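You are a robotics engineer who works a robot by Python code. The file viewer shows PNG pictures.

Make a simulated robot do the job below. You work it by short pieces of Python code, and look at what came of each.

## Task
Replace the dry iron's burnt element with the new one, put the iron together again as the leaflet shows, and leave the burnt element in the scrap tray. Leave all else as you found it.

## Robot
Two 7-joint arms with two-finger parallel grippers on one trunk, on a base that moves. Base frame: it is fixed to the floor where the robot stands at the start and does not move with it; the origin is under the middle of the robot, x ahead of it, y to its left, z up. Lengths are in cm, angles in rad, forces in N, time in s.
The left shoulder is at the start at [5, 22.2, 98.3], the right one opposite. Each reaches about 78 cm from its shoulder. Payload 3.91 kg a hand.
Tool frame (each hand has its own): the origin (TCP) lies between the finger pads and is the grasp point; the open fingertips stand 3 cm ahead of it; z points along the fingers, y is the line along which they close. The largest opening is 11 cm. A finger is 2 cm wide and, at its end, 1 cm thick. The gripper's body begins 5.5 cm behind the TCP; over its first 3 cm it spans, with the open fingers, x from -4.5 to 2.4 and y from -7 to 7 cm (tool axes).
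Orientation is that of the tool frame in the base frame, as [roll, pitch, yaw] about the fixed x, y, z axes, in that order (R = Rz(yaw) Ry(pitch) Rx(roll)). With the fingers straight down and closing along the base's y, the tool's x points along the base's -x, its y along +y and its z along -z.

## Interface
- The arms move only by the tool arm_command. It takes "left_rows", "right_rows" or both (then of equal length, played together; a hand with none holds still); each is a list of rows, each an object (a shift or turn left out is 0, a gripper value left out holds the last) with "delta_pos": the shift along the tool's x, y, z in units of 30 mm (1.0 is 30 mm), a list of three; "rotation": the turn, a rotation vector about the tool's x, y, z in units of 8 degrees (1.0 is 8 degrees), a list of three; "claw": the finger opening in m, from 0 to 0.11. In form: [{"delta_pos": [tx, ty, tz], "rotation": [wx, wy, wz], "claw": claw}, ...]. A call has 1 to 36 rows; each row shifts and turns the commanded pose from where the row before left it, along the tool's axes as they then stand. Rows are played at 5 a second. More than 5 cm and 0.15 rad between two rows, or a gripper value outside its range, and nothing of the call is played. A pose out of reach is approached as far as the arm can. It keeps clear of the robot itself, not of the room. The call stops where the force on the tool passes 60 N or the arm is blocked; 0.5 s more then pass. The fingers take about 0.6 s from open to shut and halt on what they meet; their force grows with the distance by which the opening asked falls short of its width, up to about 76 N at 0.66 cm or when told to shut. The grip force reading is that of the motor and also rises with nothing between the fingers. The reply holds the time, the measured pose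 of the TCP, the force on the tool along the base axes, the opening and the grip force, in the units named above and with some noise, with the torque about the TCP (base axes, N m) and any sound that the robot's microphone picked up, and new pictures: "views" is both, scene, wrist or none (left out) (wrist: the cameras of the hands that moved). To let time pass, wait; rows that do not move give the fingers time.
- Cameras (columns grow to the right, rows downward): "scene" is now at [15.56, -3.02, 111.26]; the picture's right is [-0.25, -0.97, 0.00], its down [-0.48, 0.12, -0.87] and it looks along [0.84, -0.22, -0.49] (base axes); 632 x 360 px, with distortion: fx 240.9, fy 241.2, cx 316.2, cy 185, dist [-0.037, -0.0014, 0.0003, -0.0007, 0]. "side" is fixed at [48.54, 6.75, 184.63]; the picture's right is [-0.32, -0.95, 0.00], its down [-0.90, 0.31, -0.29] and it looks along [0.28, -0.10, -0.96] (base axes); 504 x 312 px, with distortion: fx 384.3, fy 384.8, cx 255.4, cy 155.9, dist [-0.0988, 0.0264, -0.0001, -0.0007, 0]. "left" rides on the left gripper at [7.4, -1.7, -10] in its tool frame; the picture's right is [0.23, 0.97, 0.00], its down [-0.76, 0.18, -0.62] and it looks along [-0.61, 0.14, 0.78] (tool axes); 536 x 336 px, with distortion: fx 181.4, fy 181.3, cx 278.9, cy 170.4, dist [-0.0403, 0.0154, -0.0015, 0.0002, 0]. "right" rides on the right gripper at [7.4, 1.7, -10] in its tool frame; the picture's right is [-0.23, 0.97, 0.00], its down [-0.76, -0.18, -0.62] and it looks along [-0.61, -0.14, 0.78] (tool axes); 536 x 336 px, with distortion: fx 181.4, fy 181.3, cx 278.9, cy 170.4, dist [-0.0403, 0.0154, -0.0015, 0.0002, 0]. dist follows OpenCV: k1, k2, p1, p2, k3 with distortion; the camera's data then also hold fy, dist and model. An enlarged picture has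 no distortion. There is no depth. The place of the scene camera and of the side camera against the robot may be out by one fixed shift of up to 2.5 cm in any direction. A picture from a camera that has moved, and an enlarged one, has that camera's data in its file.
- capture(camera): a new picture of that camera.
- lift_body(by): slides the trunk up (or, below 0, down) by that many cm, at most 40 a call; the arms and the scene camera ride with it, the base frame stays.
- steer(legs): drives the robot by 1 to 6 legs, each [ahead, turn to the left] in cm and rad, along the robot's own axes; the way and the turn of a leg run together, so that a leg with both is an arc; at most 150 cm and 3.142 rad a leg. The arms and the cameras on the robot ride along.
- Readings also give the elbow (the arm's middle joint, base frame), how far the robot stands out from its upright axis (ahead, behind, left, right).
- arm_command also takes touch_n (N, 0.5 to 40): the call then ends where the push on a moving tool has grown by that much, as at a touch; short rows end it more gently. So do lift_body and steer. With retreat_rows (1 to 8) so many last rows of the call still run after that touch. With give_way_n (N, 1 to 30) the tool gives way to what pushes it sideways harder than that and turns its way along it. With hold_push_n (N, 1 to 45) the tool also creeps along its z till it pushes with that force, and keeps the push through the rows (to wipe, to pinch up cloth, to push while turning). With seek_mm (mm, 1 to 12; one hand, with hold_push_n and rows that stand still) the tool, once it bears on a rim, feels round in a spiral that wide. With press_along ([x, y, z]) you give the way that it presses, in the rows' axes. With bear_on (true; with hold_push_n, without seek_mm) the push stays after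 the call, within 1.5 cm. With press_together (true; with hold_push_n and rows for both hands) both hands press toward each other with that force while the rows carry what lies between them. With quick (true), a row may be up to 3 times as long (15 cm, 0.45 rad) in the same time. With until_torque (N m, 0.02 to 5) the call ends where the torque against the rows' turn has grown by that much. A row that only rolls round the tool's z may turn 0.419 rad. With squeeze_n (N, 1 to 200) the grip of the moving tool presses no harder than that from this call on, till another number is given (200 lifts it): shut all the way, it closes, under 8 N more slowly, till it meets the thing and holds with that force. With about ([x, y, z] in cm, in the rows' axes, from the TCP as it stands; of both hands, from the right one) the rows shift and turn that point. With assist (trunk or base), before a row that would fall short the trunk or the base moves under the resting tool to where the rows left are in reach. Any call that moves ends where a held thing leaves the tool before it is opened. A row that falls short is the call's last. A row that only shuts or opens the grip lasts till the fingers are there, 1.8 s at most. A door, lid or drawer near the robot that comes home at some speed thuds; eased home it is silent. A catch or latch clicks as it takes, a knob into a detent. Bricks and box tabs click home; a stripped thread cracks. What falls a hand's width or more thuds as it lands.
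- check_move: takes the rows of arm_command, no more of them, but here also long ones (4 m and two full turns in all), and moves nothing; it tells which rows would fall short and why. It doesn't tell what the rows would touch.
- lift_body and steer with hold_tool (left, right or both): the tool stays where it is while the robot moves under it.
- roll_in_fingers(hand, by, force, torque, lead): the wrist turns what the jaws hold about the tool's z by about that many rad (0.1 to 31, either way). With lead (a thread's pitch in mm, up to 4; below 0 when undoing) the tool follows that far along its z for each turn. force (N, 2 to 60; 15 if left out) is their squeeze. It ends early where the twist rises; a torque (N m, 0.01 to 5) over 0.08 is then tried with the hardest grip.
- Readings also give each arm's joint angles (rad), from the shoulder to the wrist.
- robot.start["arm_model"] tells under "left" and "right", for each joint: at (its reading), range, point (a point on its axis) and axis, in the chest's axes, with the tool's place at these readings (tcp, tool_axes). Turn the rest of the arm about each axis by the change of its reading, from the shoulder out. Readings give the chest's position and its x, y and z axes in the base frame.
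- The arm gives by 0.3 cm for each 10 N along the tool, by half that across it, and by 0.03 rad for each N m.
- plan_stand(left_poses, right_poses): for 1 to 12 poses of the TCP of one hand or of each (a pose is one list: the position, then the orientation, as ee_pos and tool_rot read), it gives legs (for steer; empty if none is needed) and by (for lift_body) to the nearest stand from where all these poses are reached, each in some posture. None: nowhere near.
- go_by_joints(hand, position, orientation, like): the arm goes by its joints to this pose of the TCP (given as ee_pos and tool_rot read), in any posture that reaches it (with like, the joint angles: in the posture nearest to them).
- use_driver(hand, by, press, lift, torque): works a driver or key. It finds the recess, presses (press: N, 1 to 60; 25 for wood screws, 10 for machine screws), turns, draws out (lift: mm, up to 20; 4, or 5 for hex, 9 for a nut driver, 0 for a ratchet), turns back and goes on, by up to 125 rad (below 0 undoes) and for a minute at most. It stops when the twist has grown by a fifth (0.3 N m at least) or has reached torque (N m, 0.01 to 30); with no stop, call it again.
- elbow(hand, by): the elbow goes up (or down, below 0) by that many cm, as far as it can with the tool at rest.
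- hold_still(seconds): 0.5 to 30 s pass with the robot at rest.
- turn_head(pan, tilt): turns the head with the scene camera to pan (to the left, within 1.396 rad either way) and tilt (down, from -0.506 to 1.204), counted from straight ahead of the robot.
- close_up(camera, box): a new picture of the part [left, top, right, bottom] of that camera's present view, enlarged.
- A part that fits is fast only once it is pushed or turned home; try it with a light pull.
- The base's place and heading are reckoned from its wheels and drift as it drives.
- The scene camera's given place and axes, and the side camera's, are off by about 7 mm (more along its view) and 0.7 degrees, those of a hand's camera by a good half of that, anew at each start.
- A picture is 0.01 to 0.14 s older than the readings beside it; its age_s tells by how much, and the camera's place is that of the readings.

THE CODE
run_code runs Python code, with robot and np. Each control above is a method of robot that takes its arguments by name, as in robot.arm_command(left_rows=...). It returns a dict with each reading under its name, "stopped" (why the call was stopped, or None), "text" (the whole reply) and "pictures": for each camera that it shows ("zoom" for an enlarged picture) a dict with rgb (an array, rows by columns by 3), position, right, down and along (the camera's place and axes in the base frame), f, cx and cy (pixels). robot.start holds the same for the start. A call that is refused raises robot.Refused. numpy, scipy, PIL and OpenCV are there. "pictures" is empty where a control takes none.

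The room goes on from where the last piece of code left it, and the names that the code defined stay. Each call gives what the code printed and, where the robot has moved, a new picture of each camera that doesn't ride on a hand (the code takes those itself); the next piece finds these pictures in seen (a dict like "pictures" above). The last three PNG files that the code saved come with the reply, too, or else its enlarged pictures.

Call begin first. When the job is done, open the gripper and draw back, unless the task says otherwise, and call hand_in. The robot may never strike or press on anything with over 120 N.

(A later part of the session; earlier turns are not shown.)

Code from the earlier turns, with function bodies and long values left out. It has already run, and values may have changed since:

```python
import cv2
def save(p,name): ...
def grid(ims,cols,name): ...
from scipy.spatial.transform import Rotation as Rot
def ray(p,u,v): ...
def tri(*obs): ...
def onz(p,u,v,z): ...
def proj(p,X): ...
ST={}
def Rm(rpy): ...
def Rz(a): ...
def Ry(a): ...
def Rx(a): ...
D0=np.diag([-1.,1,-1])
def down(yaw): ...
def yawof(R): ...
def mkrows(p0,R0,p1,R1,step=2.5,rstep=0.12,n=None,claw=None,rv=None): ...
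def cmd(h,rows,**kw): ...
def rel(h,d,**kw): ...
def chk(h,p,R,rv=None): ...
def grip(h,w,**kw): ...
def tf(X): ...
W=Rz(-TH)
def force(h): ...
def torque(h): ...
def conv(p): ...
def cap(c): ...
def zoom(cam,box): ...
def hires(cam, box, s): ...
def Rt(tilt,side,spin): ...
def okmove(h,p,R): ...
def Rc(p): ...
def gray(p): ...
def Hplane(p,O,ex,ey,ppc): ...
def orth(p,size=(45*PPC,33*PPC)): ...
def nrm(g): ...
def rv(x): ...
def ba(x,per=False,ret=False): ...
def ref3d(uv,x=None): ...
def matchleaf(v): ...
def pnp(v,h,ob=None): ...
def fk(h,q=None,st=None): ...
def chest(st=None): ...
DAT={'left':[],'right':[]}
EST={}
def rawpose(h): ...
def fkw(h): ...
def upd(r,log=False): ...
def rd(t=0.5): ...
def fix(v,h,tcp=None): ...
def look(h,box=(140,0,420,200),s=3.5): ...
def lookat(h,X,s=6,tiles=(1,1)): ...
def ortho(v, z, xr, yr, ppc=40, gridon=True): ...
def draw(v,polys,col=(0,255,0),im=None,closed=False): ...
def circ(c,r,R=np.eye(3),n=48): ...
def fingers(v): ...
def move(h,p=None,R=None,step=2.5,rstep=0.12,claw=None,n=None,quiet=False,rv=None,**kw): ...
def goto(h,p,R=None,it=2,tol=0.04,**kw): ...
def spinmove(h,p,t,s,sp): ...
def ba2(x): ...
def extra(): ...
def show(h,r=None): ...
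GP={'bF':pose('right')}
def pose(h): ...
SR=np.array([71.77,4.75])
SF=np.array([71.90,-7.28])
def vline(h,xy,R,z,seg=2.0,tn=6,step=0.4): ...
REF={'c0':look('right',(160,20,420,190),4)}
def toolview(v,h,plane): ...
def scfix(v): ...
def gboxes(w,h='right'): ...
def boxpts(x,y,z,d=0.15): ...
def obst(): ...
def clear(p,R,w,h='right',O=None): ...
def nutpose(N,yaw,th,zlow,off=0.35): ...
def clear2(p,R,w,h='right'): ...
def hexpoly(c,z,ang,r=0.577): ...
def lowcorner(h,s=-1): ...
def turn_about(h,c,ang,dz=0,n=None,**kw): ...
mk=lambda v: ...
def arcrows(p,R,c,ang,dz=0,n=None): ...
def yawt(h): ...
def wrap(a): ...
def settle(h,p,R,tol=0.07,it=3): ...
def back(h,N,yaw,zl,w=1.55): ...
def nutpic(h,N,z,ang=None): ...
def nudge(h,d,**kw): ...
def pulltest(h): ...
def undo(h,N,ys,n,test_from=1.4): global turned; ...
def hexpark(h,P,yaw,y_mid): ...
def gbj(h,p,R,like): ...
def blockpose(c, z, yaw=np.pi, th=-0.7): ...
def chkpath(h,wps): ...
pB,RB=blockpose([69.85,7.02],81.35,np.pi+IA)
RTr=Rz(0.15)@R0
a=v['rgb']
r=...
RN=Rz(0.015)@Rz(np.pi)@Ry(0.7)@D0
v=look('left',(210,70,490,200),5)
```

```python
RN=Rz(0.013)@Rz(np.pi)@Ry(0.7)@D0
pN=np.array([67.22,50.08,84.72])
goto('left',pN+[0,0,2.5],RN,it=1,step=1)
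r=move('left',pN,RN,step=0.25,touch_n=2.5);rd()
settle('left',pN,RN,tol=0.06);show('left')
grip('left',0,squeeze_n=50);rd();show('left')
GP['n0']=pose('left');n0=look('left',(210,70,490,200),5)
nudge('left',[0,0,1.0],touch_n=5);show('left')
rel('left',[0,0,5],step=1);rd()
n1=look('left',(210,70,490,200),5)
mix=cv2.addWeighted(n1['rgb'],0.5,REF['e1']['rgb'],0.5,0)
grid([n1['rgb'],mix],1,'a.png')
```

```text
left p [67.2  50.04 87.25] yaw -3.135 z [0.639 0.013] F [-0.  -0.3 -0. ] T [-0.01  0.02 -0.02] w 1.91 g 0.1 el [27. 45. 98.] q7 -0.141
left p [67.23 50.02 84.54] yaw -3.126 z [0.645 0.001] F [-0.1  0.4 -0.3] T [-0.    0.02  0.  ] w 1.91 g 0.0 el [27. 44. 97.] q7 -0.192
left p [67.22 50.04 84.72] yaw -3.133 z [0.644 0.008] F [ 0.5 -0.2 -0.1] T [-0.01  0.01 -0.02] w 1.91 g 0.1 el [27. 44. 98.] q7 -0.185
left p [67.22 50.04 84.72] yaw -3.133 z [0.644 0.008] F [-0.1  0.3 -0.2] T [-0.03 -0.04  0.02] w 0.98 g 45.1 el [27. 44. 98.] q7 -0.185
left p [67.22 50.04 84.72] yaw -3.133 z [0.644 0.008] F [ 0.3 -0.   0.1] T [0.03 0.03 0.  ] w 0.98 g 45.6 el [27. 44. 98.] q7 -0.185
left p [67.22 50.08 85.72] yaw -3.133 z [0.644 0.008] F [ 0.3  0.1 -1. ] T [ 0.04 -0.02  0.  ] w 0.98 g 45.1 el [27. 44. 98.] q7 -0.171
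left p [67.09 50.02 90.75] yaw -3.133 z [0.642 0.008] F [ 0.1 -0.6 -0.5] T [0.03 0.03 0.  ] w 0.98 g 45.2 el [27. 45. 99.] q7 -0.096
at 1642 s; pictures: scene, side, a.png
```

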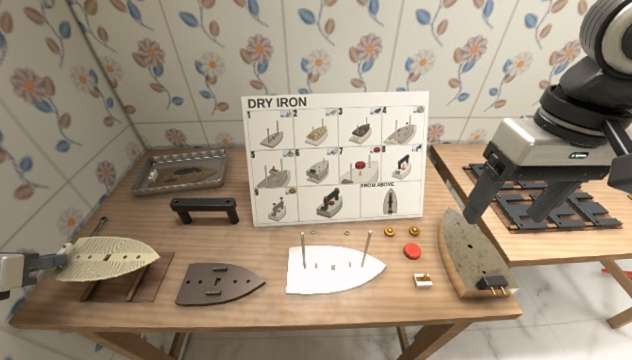

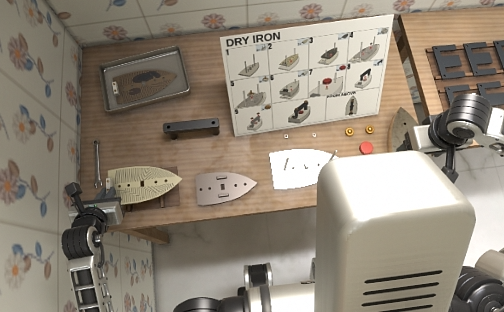

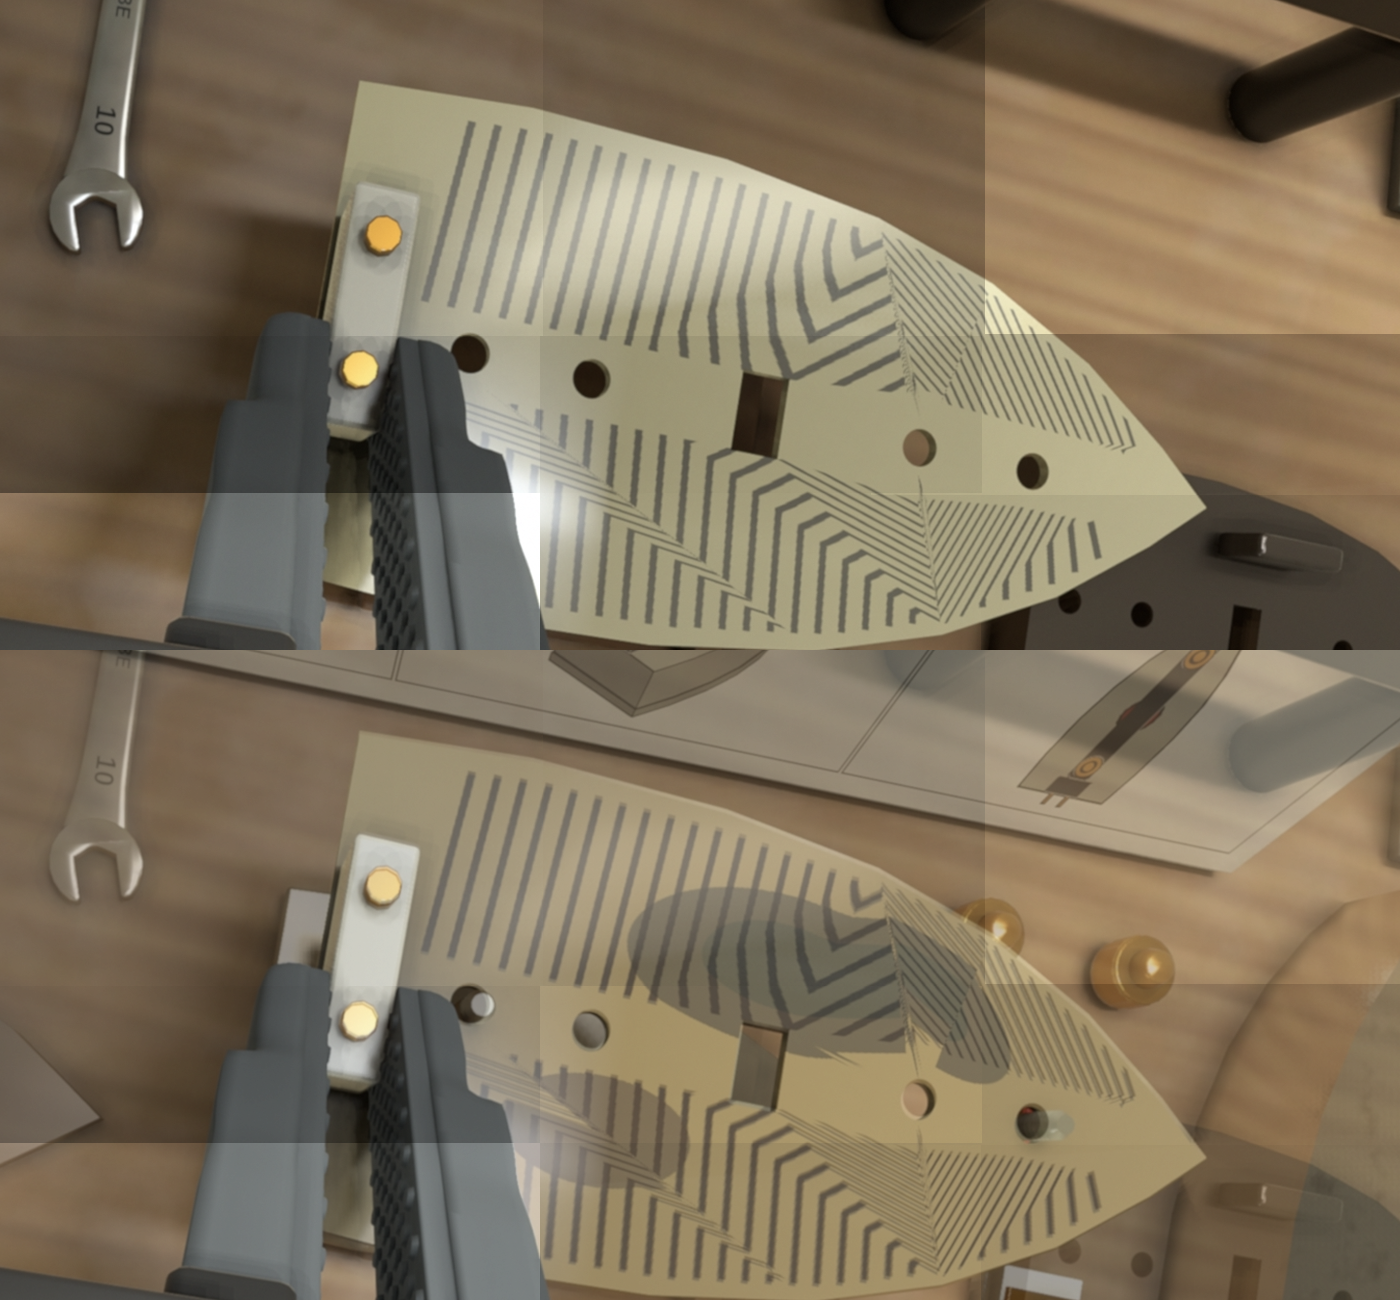

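```python
def inhand(v,u,w_,grasp,z):
    # point of a held part, in tool axes: its plane was z when grasped
    t=dict(v);fix(t,v['cam'],grasp);return grasp[1].T@(onz(t,u,w_,z)-grasp[0])
hR=inhand(n1,470,354,GP['n0'],81.27);hF=inhand(n1,1032,471,GP['n0'],81.27);print(hR,hF,np.linalg.norm(hR-hF))
oR=inhand(REF['e1'],469,356,GP['e0'],80.93);oF=inhand(REF['e1'],1030,475,GP['e0'],80.93)
for k in('e0',): print('old holes at grasp',GP[k][0]+GP[k][1]@oR,GP[k][0]+GP[k][1]@oF)
print('old holes at e1',REF['e1']['tcp'][0]+REF['e1']['tcp'][1]@oR,REF['e1']['tcp'][0]+REF['e1']['tcp'][1]@oF)
def fitpose(R,a,b,A_,B_,z):
    # turn R about z and shift so that tool points a,b lie over A_,B_; a's height z
    d=R@(b-a);ang=np.arctan2(*(B_-A_)[::-1])-np.arctan2(d[1],d[0]);R=Rz(ang)@R
    p=np.r_[(A_+B_)/2,z]-R@((a+b)/2);return p,R
pE,RE=fitpose(GP['n0'][1],hR,hF,SR,SF,92.6);print(pE,yawof(RE))
goto('left',[68,50,98.5],RN,it=0)
for y in(40,30,20):
    goto('left',[70,y,98.5],RN,it=0)
    el=W@np.array(ST['left_elbow'])
    if el[1]>52.5: upd(robot.elbow(hand='left',by=-5));rd();show('left')
goto('left',pE+[0,0,2.0],RE,it=1,step=1.5)
```

```text
[0.098 2.318 4.584] [ 0.139 14.438  4.591] 12.119666276258297
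old holes at grasp [71.699  4.779 80.93 ] [71.786 -7.252 80.93 ]
old holes at e1 [71.76   4.724 92.132] [71.846 -7.307 92.093]
[68.725  7.083 96.049] -3.135202902018162
left p [68.13 50.01 98.52] yaw -3.125 z [0.643 0.015] F [-0.  -0.2 -0.5] T [ 0.03  0.03 -0.01] w 0.98 g 45.5 el [ 30.  48. 101.] q7 0.033
left p [69.79 39.93 98.53] yaw -3.129 z [0.648 0.005] F [ 0.1  0.1 -0.9] T [ 0.05  0.05 -0.02] w 0.98 g 45.7 el [ 33.  49. 101.] q7 0.408
left p [70.22 30.01 98.3 ] yaw -3.128 z [0.641 0.006] F [-0.   0.1 -0.4] T [0.03 0.01 0.  ] w 0.98 g 45.6 el [ 40.  49. 101.] q7 0.766
left p [70.22 30.01 98.31] yaw -3.128 z [0.641 0.006] F [-0.  -0.4  0. ] T [0.03 0.03 0.  ] w 0.98 g 45.7 el [ 40.  49. 101.] q7 0.766 left hand out of reach, approached as far as the arm can: row 1 (row 1: joint 4 at its end (1 is at the shoulder); short by 2.0 cm and 0.0 rad)
left p [70.22 30.01 98.31] yaw -3.128 z [0.641 0.006] F [-0.3 -0.1 -0.8] T [0.02 0.04 0.01] w 0.98 g 45.3 el [ 40.  49. 101.] q7 0.766
left p [70.3  29.36 98.3 ] yaw -3.128 z [0.642 0.007] F [-0.4  0.  -0.3] T [ 0.    0.03 -0.02] w 0.98 g 45.1 el [ 41.  49. 100.] q7 0.777 left hand out of reach, approached as far as the arm can: row 1 (row 1: joint 4 at its end (1 is at the shoulder); short by 0.7 cm and 0.0 rad)
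left p [70.66 28.15 98.19] yaw -3.126 z [0.642 0.007] F [ 0.4 -0.3 -1.1] T [ 0.08  0.05 -0.03] w 0.98 g 45.9 el [42. 48. 99.] q7 0.794 left hand out of reach, approached as far as the arm can: row 1 (row 1: joint 4 at its end (1 is at the shoulder); short by 1.3 cm and 0.0 rad)
left p [70.57 28.18 98.17] yaw -3.128 z [0.641 0.006] F [-0.3 -0.2 -0.8] T [0.   0.04 0.  ] w 0.98 g 45.2 el [42. 48. 99.] q7 0.792
at 1650 s; pictures: scene, side
```

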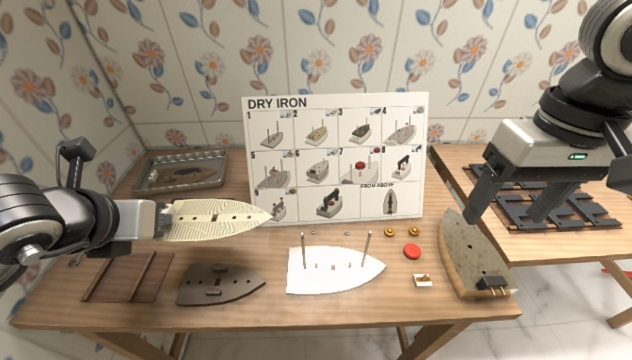

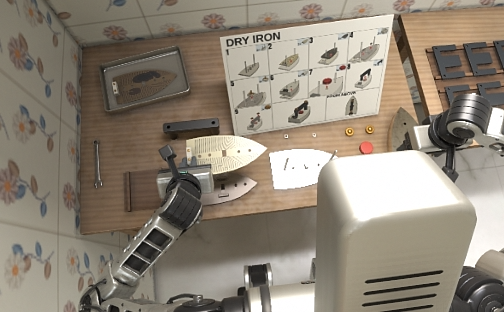

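```python
goto('left',[75,27,98.5],RN,it=0)
goto('left',[74,16,98.5],RN,it=0)
upd(robot.elbow(hand='left',by=12));rd();show('left')
goto('left',pE+[0,0,2.0],RE,it=1,step=1.5)
Ro=Rz(0.35)@Ry(-1.0)@D0
print(okmove('right',[60,-13,101],Ro))
```

```text
left p [74.84 27.01 98.5 ] yaw -3.130 z [0.64  0.006] F [-0.1 -0.1 -0.5] T [0.03 0.04 0.01] w 0.98 g 45.0 el [46. 46. 99.] q7 0.747
left p [73.79 16.03 98.48] yaw -3.129 z [0.646 0.011] F [-0.4  0.  -0.7] T [ 0.05  0.02 -0.01] w 0.98 g 45.3 el [ 55.  40. 100.] q7 1.105
left p [73.77 16.01 98.5 ] yaw -3.128 z [0.646 0.012] F [ 0.1  0.  -0.6] T [ 0.03  0.01 -0.03] w 0.98 g 45.5 el [ 59.  45. 112.] q7 1.525
left p [68.73  7.07 98.02] yaw -3.131 z [0.647 0.   ] F [-0.3 -0.3 -0.8] T [0.02 0.06 0.02] w 0.98 g 45.4 el [ 65.  35. 116.] q7 1.946
right hand would fall short: row 3, 4, 5, 6, 7, 8 (row 3: joint 4 at its end (1 is at the shoulder); short by 0.8 cm and 0.07 rad; the last pose is in reach with the trunk moved by -30.0 cm; with assist the robot looks for a place from which the rows are in reach)
False
at 1659 s; pictures: scene, side
```

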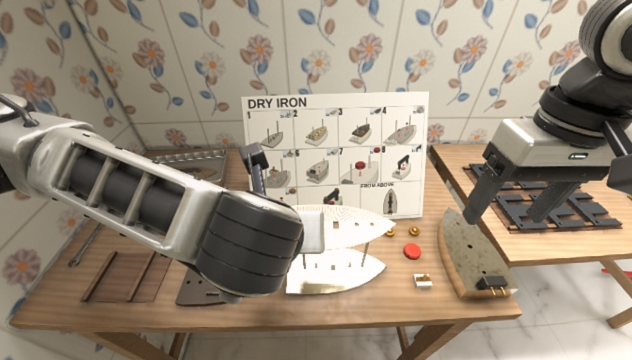

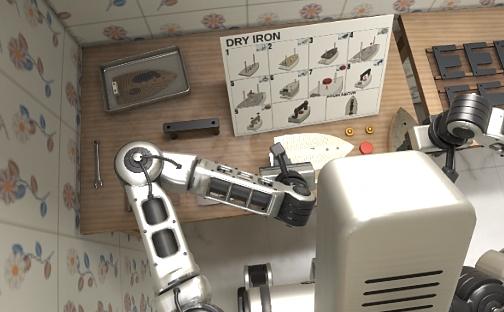

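```python
goto('right',[79.4,-8.8,101],down(0),it=0,claw=3)
goto('left',pE+[0,0,0.45],RE,it=3,step=0.5,touch_n=2.5)
def holecheck(z):
    a=lookat('right',[*SF,z],6);b=lookat('left',[*SR,z],6);c=lookat('left',[*SF,z],6)
    crop=lambda v,X:cv2.resize(v['rgb'][int(proj(v,X)[1])-55:int(proj(v,X)[1])+55,int(proj(v,X)[0])-55:int(proj(v,X)[0])+55],None,fx=3,fy=3,interpolation=cv2.INTER_CUBIC)
    return [ortho(a,z,(SF[0]-1,SF[0]+1),(SF[1]-1,SF[1]+1),165),ortho(b,z,(SR[0]-1,SR[0]+1),(SR[1]-1,SR[1]+1),165),ortho(c,z,(SF[0]-1,SF[0]+1),(SF[1]-1,SF[1]+1),165)],(a,b,c)
ims,vs=holecheck(92.6);ims2=[ortho(v,93.05,(S[0]-1,S[0]+1),(S[1]-1,S[1]+1),165) for v,S in zip(vs,(SF,SR,SF))]
grid(ims+ims2,3,'a.png');print([np.round(v['position'],1) for v in vs]);save(zoom('scene',[300,175,400,265]),'c.png')
```

```text
right p [ 79.38  -8.85 101.  ] yaw 0.003 z [ 0.004 -0.001] F [-0.1 -0.2 -0.1] T [0.05 0.04 0.01] w 4.37 g 0.0 el [ 63. -33. 121.] q7 1.044
left p [68.67  7.04 96.39] yaw -3.135 z [0.645 0.002] F [-0.1 -0.4 -0.6] T [ 0.01  0.02 -0.01] w 0.98 g 45.2 el [ 65.  34. 115.] q7 1.953
[array([ 71.8,  -7.4, 111.6]), array([ 67.8,   8.9, 109.4]), array([ 67.8,   8.9, 109.4])]
at 1667 s; pictures: scene, side, a.png, c.png
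```

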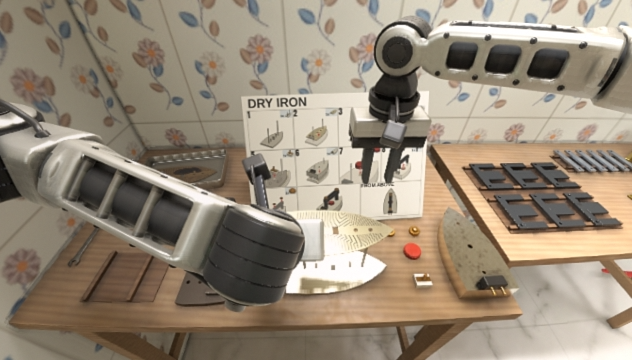

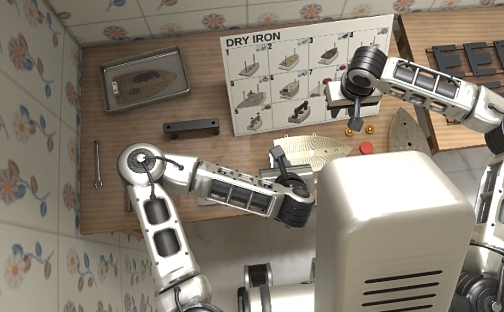

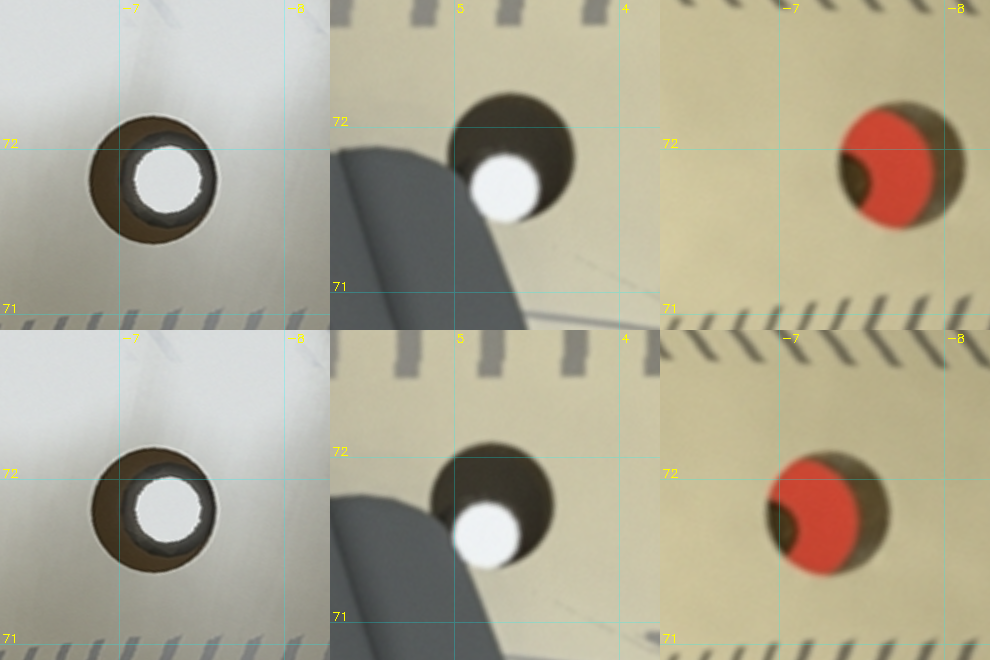

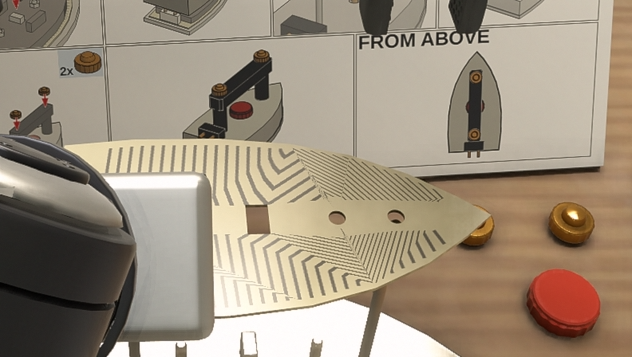

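```python
r=nudge('left',[-0.04,-0.08,-0.2],touch_n=2.5);show('left')
r=nudge('left',[0,0,-0.9],touch_n=2.5);show('left')
ims,vs=holecheck(92.0);grid(ims,3,'a.png');save(zoom('scene',[300,175,400,265]),'c.png')
```

```text
left p [68.7   6.98 96.31] yaw -3.133 z [0.645 0.003] F [-0.1  0.1 -0.5] T [ 0.01  0.03 -0.02] w 0.98 g 45.5 el [ 65.  34. 114.] q7 1.955
left p [68.64  7.05 95.4 ] yaw -3.134 z [0.646 0.003] F [ 0.3 -0.1 -0.6] T [ 0.05  0.03 -0.03] w 0.98 g 44.7 el [ 65.  34. 114.] q7 1.96
at 1671 s; pictures: scene, side, a.png, c.png
```

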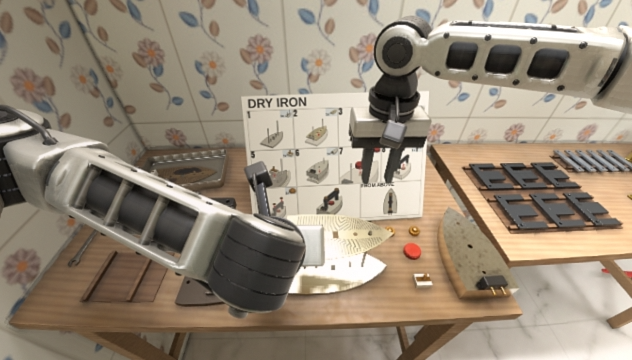

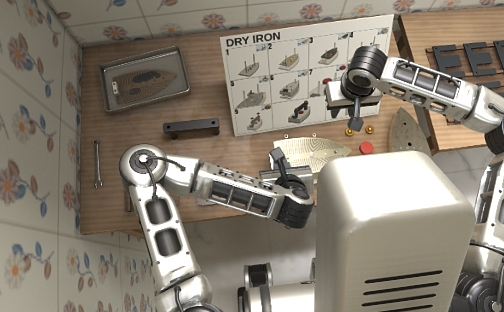

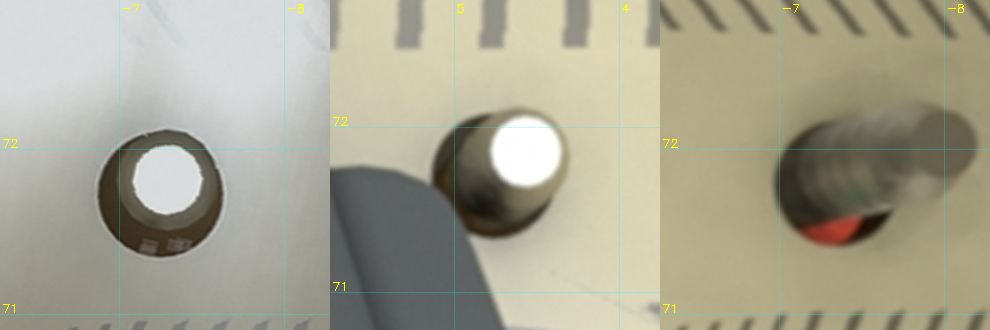

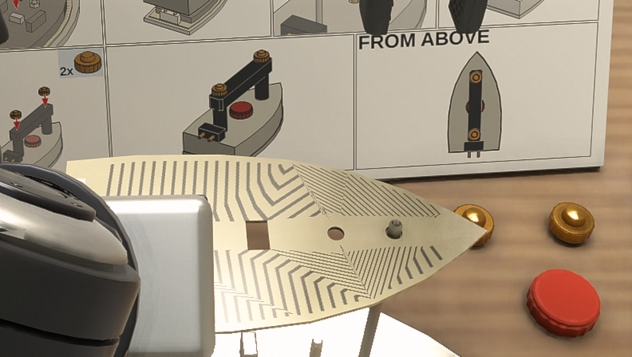

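```python
xy=np.array([68.69,7.02]);RE2=Rz(0.002)@RE
ok=vline('left',xy,RE2,87,seg=2.2,tn=3)
if ok: ok=vline('left',xy,RE2,84.9,seg=1.1,tn=2.5,step=0.15)
if ok: nudge('left',[0,0,-0.8],touch_n=2.5);show('left')
v=look('left',(210,70,490,200),5);grid([v['rgb'],cv2.addWeighted(v['rgb'],0.5,REF['e0']['rgb'],0.5,0)],1,'a.png')
```

```text
left p [68.61  7.   93.05] yaw 3.141 z [0.645 0.01 ] F [ 0.4 -0.1 -0.5] T [ 0.08  0.03 -0.03] w 0.98 g 45.4 el [ 65.  34. 113.] q7 1.97
left p [68.76  7.03 91.01] yaw -3.133 z [0.639 0.008] F [-0.2  0.1 -0.9] T [ 0.05  0.02 -0.05] w 0.98 g 45.0 el [ 65.  34. 112.] q7 1.988 STOP stopped in row 6 (left hand): the force on the tool changed by as much as was asked; the commanded pose now li
left p [68.76  7.03 91.01] yaw -3.133 z [0.639 0.008] F [-0.8 -0.3 -0.7] T [ 0.04 -0.   -0.03] w 0.98 g 45.0 el [ 65.  34. 112.] q7 1.988
at 1675 s; pictures: scene, side, a.png
```

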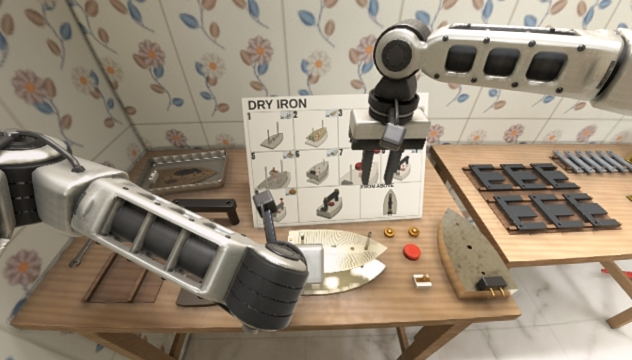

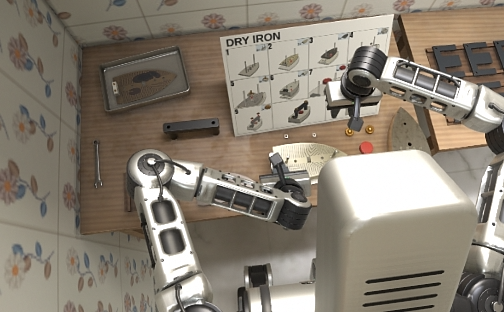

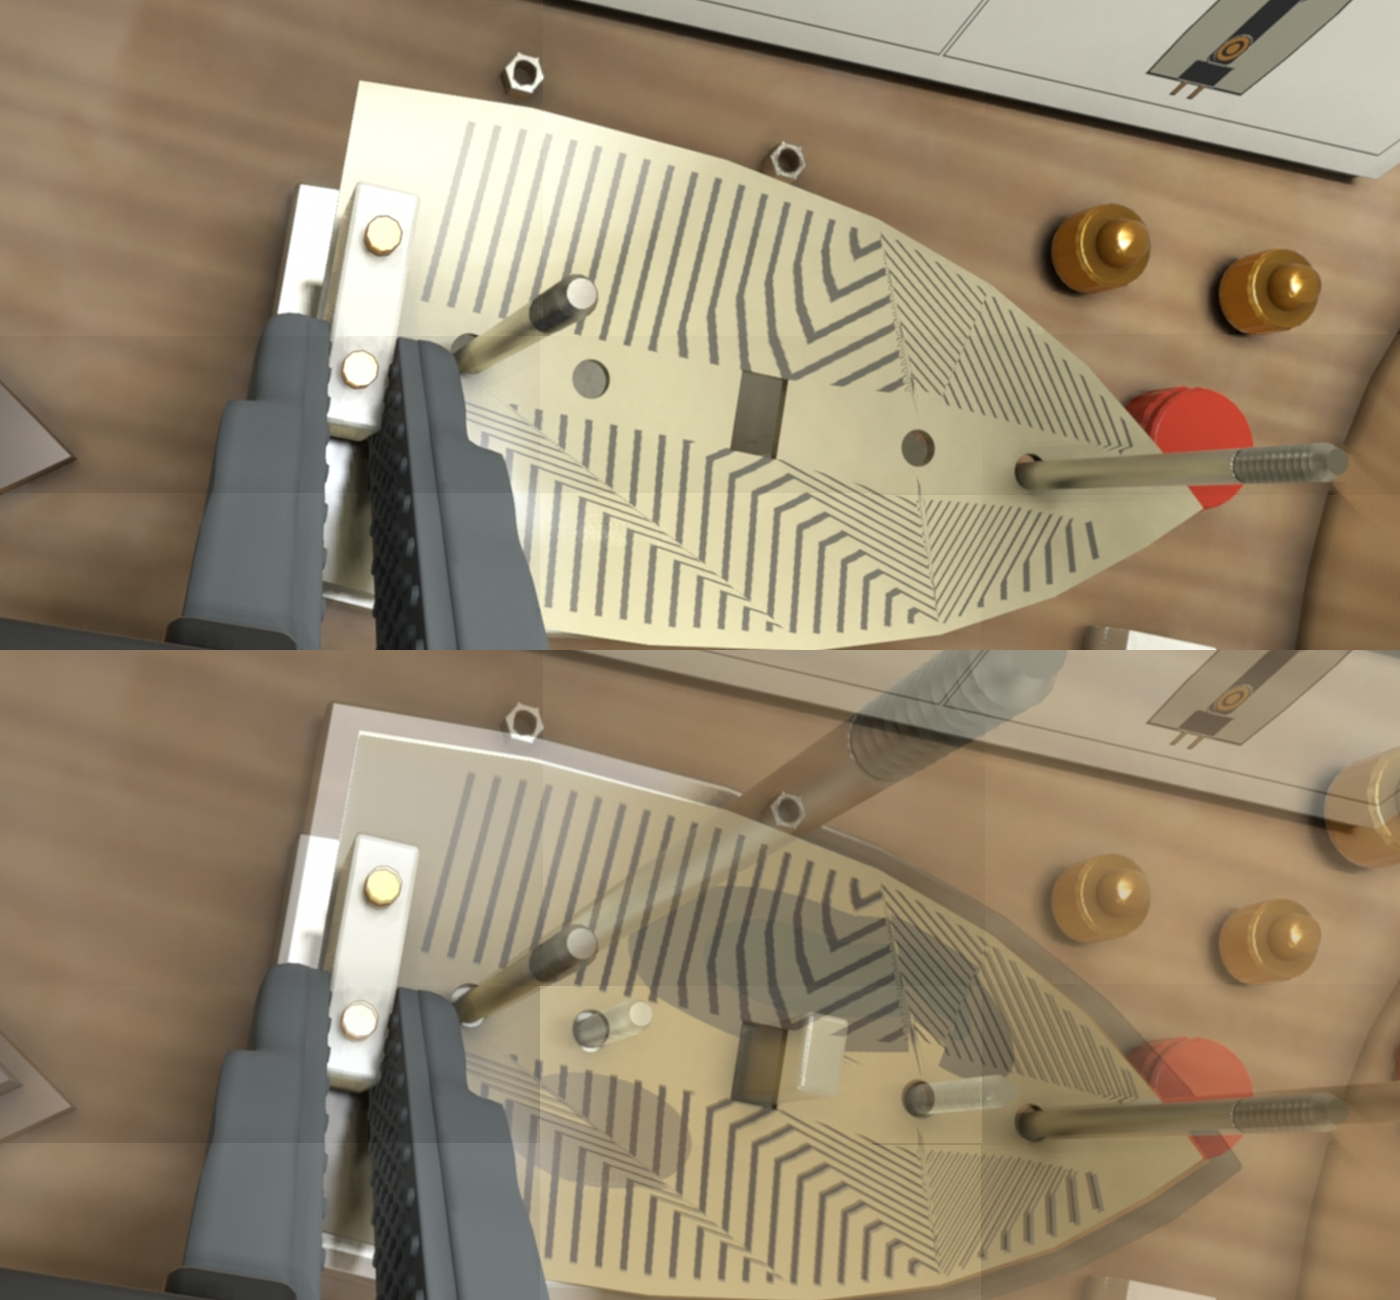

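```python
def vdown(h,z,tn=4,step=0.3,seg=2.0,tries=2):
    while pose(h)[0][2]-z>0.1:
        R=pose(h)[1];d=min(seg,pose(h)[0][2]-z)
        r=cmd(h,mkrows(np.zeros(3),R,np.array([0,0,-d]),R,step=step),touch_n=tn);st=r['stopped'];ex_=extra();rd();show(h)
        if ex_: print(ex_)
        if st:
            print('stopped');tries-=1
            if tries<=0: return False
    return True
nudge('left',[-0.06,0,0])
ok=vdown('left',86.9)
if ok: ok=vdown('left',83.9,tn=3,step=0.12,seg=1.0,tries=1)
v=look('left',(210,70,490,200),5);grid([v['rgb'],cv2.addWeighted(v['rgb'],0.5,REF['e0']['rgb'],0.5,0)],1,'a.png')
```

```text
left p [68.78  6.97 89.06] yaw -3.132 z [0.639 0.009] F [-0.2  0.1 -0.6] T [0.03 0.01 0.01] w 0.98 g 45.4 el [ 65.  33. 111.] q7 1.998
left p [68.81  6.98 87.14] yaw -3.132 z [0.64  0.007] F [-0.  -0.2 -0.6] T [ 0.05  0.01 -0.02] w 0.98 g 45.5 el [ 65.  33. 110.] q7 2.007
left p [68.84  6.93 86.97] yaw -3.134 z [0.639 0.007] F [-2.1 -0.  -0.5] T [ 0.02  0.13 -0.07] w 0.98 g 45.2 el [ 65.  33. 110.] q7 2.005
left p [68.79  6.99 85.94] yaw -3.132 z [0.638 0.006] F [-2.1 -0.5  0.2] T [-0.    0.05 -0.05] w 0.98 g 45.8 el [ 64.  34. 109.] q7 2.011
left p [68.79  7.01 84.78] yaw -3.131 z [0.639 0.008] F [-0.4 -0.3 -0.5] T [ 0.03  0.01 -0.02] w 0.98 g 44.7 el [ 64.  34. 109.] q7 2.018
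left p [68.77  7.04 84.39] yaw -3.129 z [0.641 0.007] F [-0.2  0.2 -0.2] T [-0.03 -0.02  0.  ] w 0.98 g 45.0 el [ 64.  33. 108.] q7 2.021
stopped
at 1689 s; pictures: scene, side, a.png
```

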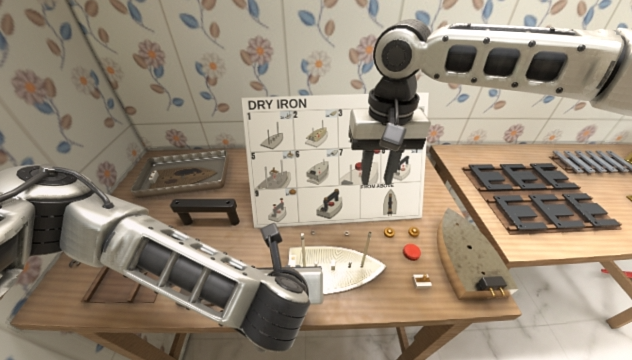

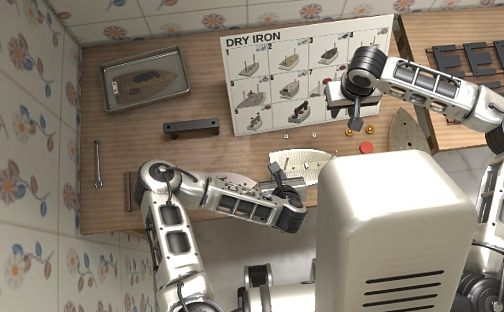

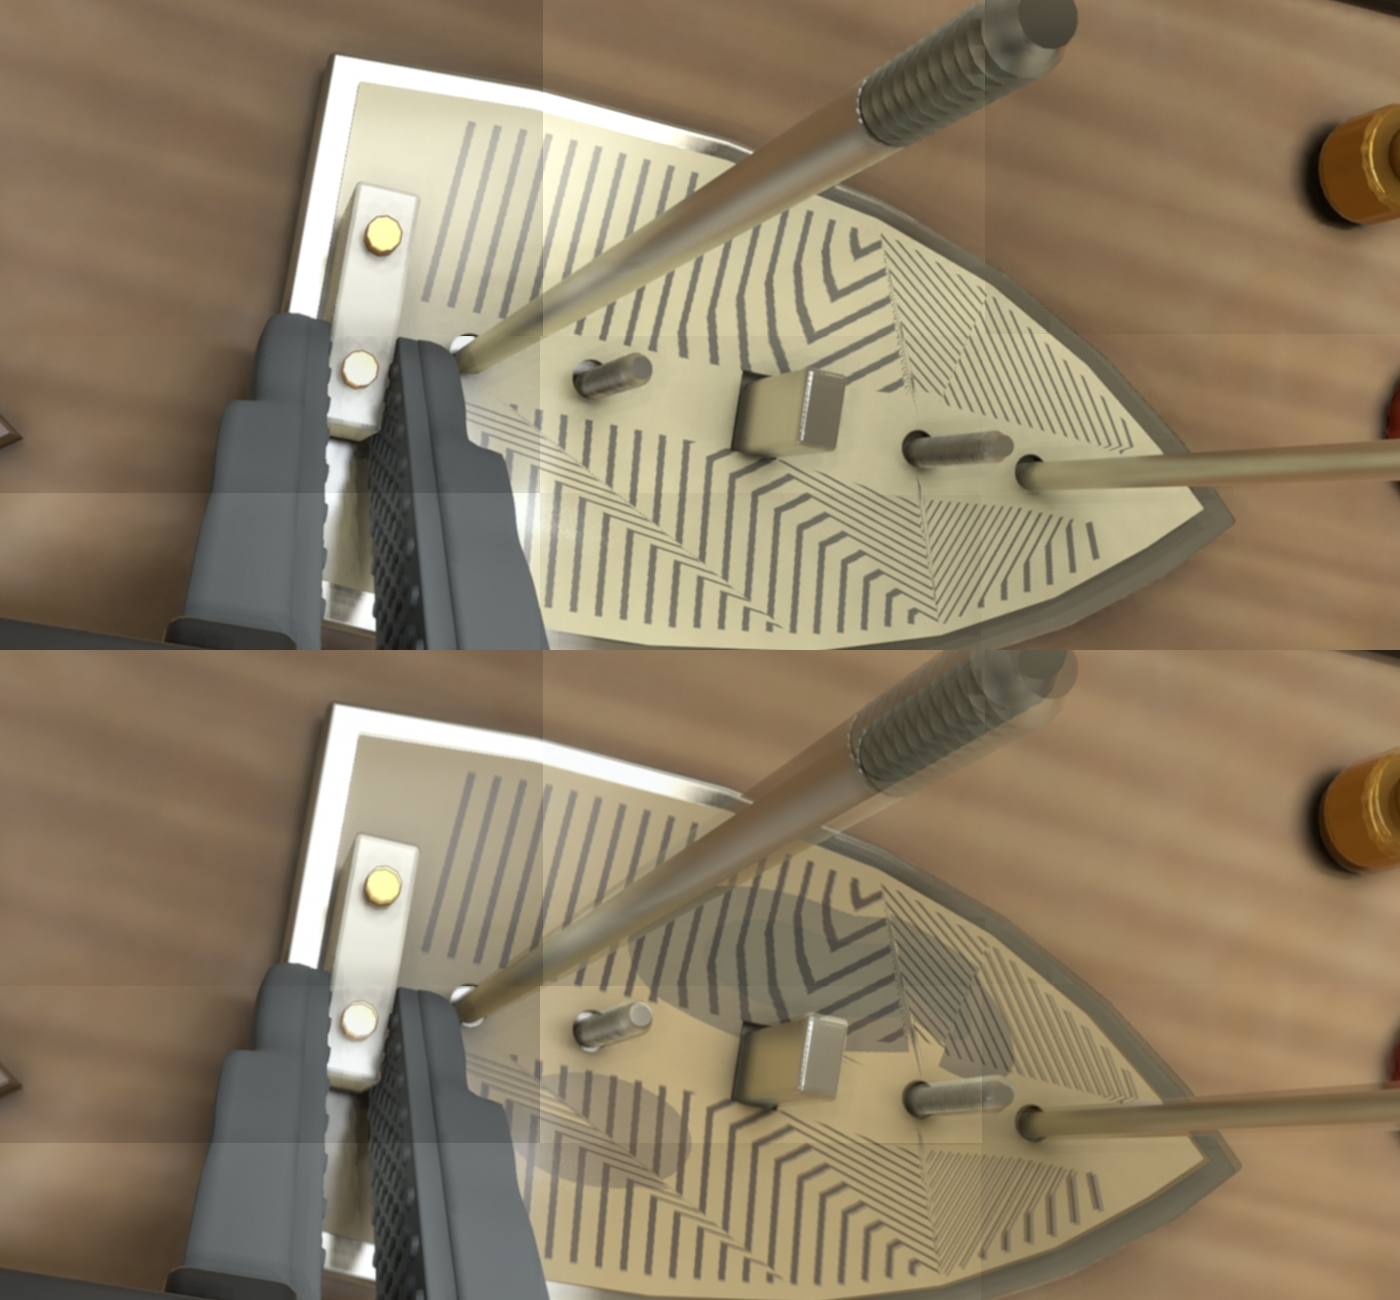

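```python
def upd(r,log=False):
    ST.clear(); ST.update({k:v for k,v in r.items() if k!='pictures'}); EST.clear()
    if 'heard' in r['text']: print('  >>',[x for x in r['text'].split('\n') if 'heard' in x])
    if log:
        for h in DAT:
            q=np.array(ST[h+'_joint angles']);pf,Rf=fkw(h);p,R=rawpose(h);c=np.array(ST['chest position'])
            e=np.r_[p-pf,Rot.from_matrix(R@Rf.T).as_rotvec()]
            if DAT[h] and np.abs(DAT[h][-1][0]-q).max()<0.0015 and np.abs(DAT[h][-1][1]-c).max()<0.03: continue
            if np.abs(e[:3]).max()<1.0: DAT[h].append((q,c,e))
    return r
nudge('left',[-0.08,0,-0.15]);show('left')
nudge('left',[0,0,-0.1]);show('left')
nudge('left',[0,0,0.2]);show('left')
grip('left',1.6);rd();show('left')
nudge('left',[-0.6,0,0.7],touch_n=3);rel('left',[-1,0,3],step=0.5,touch_n=3);rel('left',[1,0,11]);rd()
goto('left',[73,16,102],RB,it=0)
A=look('right',(240,0,480,100),5);save(ortho(A,80.93,(66,78),(-12,9),55),'b.png')
```

```text
left p [68.71  6.99 84.35] yaw -3.126 z [0.645 0.006] F [1.1 0.  2.3] T [-0.06 -0.1   0.04] w 0.98 g 45.2 el [ 64.  33. 108.] q7 2.026
left p [68.69  6.95 84.34] yaw -3.127 z [0.645 0.004] F [ 0.3 -0.6  5. ] T [-0.05 -0.09  0.01] w 0.98 g 45.1 el [ 64.  33. 108.] q7 2.025
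left p [68.67  6.99 84.34] yaw -3.128 z [0.642 0.007] F [0.2 0.5 0.3] T [-0.04 -0.06  0.05] w 0.98 g 45.4 el [ 64.  33. 108.] q7 2.023
left p [68.65  7.   84.24] yaw -3.129 z [0.642 0.007] F [-0.1  0.2  0.2] T [-0.02  0.03  0.01] w 1.57 g 0.1 el [ 64.  33. 108.] q7 2.023
left p [68.72  6.99 84.3 ] yaw -3.129 z [0.644 0.006] F [-0.1 -0.3  0.1] T [-0.01  0.02 -0.01] w 1.57 g 0.1 el [ 64.  33. 108.] q7 2.023
left p [67.05  7.07 87.93] yaw -3.129 z [0.643 0.007] F [-0.3  0.4 -1.2] T [-0.    0.01  0.  ] w 1.57 g 0.1 el [ 65.  33. 110.] q7 2.058
left p [68.14  6.96 98.93] yaw -3.129 z [0.642 0.007] F [ 0.6 -0.7  0.5] T [ 0.05 -0.02  0.01] w 1.57 g 0.0 el [ 66.  34. 118.] q7 1.995
left p [ 72.99  15.92 102.16] yaw -3.129 z [0.644 0.005] F [ 0.2  0.4 -0.4] T [ 0.01  0.02 -0.01] w 1.57 g 0.2 el [ 60.  44. 120.] q7 1.686
at 1702 s; pictures: scene, side, b.png
```

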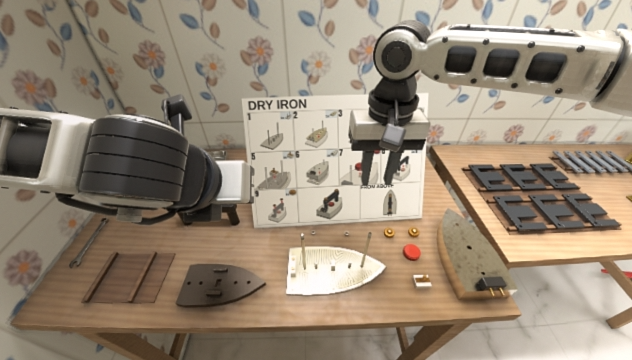

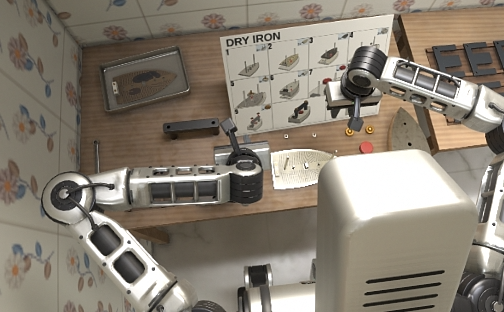

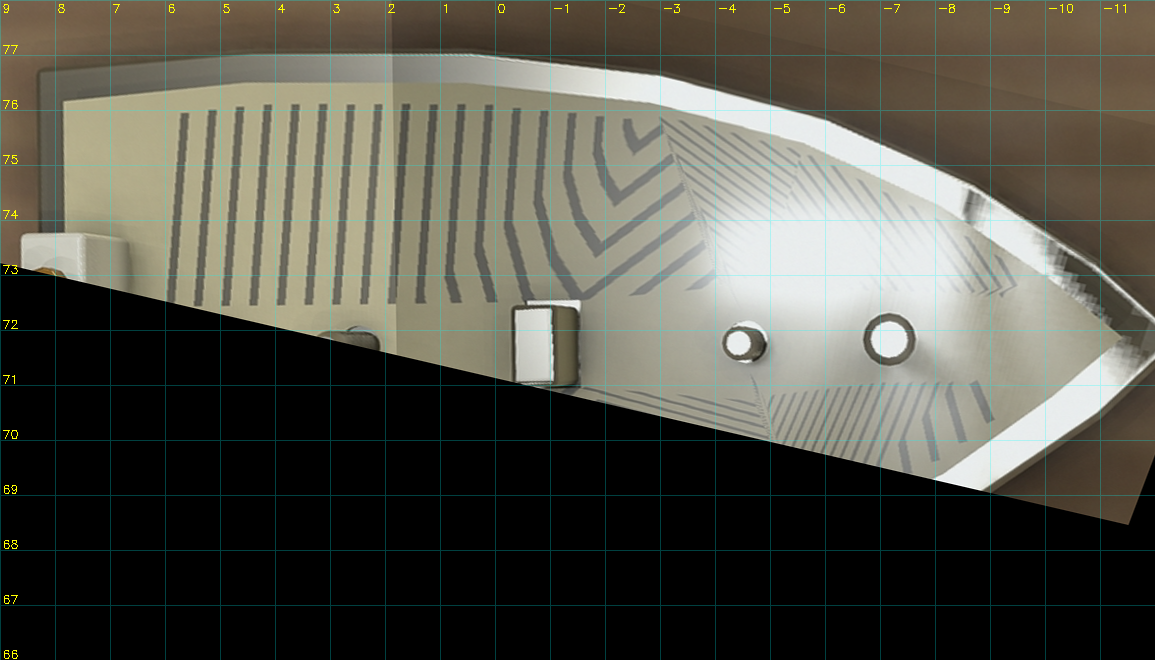

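```python
goto('left',[72,18,108],down(np.pi),it=0)
q=np.array(ST['left_joint angles']);print(q)
like=q.copy();like[4]+=np.pi;like[5]*=-1;like[6]-=np.pi/2
gbj('left',[72,18,108],down(-np.pi/2),like)
p2,R2=GP['p2'];R2=down(yawof(R2))
goto('left',p2+[0,0,8],R2,it=0,claw=7.2)
goto('left',p2+[0,0,2.75],R2,it=1)
v=look('left',(190,0,370,190),4);save(ortho(v,82.25,(64,74),(17,30),70),'a.png')
```

```text
left p [ 71.99  18.14 107.97] yaw -3.134 z [0.001 0.005] F [-0.1 -0.1  0.1] T [ 0.   -0.01  0.03] w 1.57 g 0.0 el [ 60.  44. 123.] q7 1.211
[ 1.763  0.756 -1.52   1.937 -1.377  1.695  1.211]
left p [ 72.11  18.01 107.91] yaw -1.568 z [-0.002  0.   ] F [-0.2 -0.4  0.6] T [-0.02 -0.02  0.  ] w 1.57 g 0.0 el [ 60.  44. 122.] q7 -0.361
[1.728, 0.754, -1.484, 1.934, 1.751, -1.712, -0.361]
left p [68.7  21.84 92.3 ] yaw -1.563 z [0.007 0.001] F [ 0.4 -0.2  0.1] T [-0.01 -0.02  0.01] w 7.15 g 0.1 el [ 56.  48. 115.] q7 -0.36
left p [68.54 22.03 87.  ] yaw -1.563 z [-0.002  0.002] F [-0.   0.1  0. ] T [-0.02 -0.   -0.02] w 7.15 g 0.1 el [ 57.  47. 114.] q7 -0.367
at 1714 s; pictures: scene, side, a.png
```

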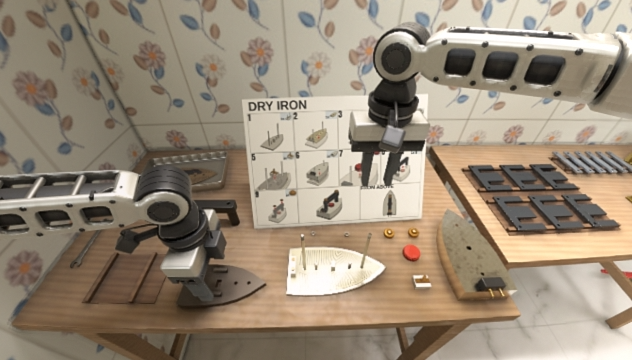

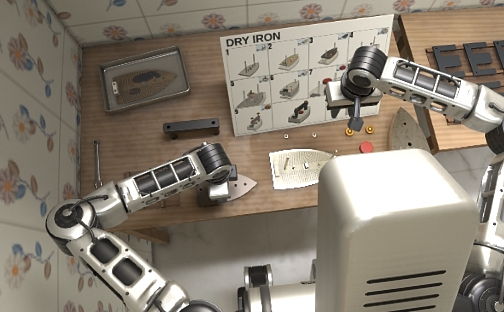

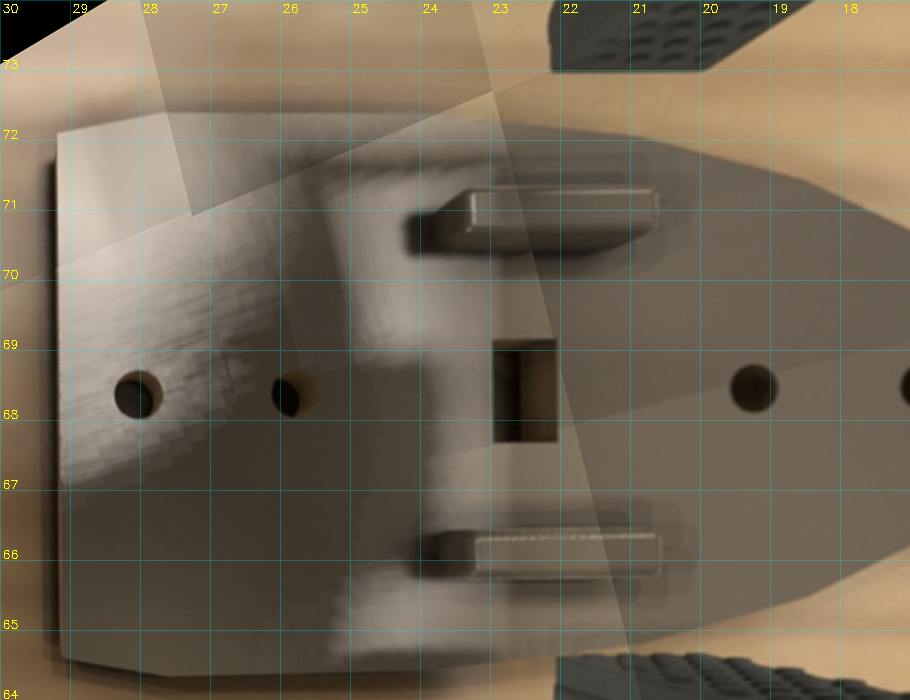

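```python
pg=np.array([68.54,21.94,84.25]);Rg=down(-np.pi/2+0.011)
move('left',pg,Rg,step=0.4,touch_n=3);rd();settle('left',pg,Rg,tol=0.06)
grip('left',0,squeeze_n=70);rd();GP['p3']=pose('left')
nudge('left',[0,0,1.0]);show('left');rel('left',[0,0,13.3],step=1.5);rd()
v=look('left',(200,20,380,190),5);grid([v['rgb'],cv2.addWeighted(v['rgb'],0.5,REF['p1']['rgb'],0.5,0)],2,'a.png');PV=v
```

```text
left p [68.66 21.73 84.24] yaw -1.564 z [-0.002  0.001] F [0.9 0.7 0.5] T [-0.05 -0.01  0.02] w 7.15 g 0.1 el [ 57.  47. 112.] q7 -0.367
left p [68.49 22.   84.27] yaw -1.563 z [0.008 0.002] F [1.4 0.  0.3] T [0.17 0.24 0.01] w 5.57 g 76.1 el [ 57.  47. 112.] q7 -0.36
left p [68.48 22.05 85.25] yaw -1.562 z [0.007 0.001] F [ 0.4 -0.3 -8.9] T [-0.03  0.03  0.01] w 5.57 g 75.6 el [ 57.  47. 113.] q7 -0.361
left p [68.45 22.09 98.52] yaw -1.561 z [ 0.006 -0.   ] F [ 0.1 -0.1 -8.3] T [-0.02  0.02  0.02] w 5.57 g 76.0 el [ 56.  48. 118.] q7 -0.354
at 1725 s; pictures: scene, side, a.png
```

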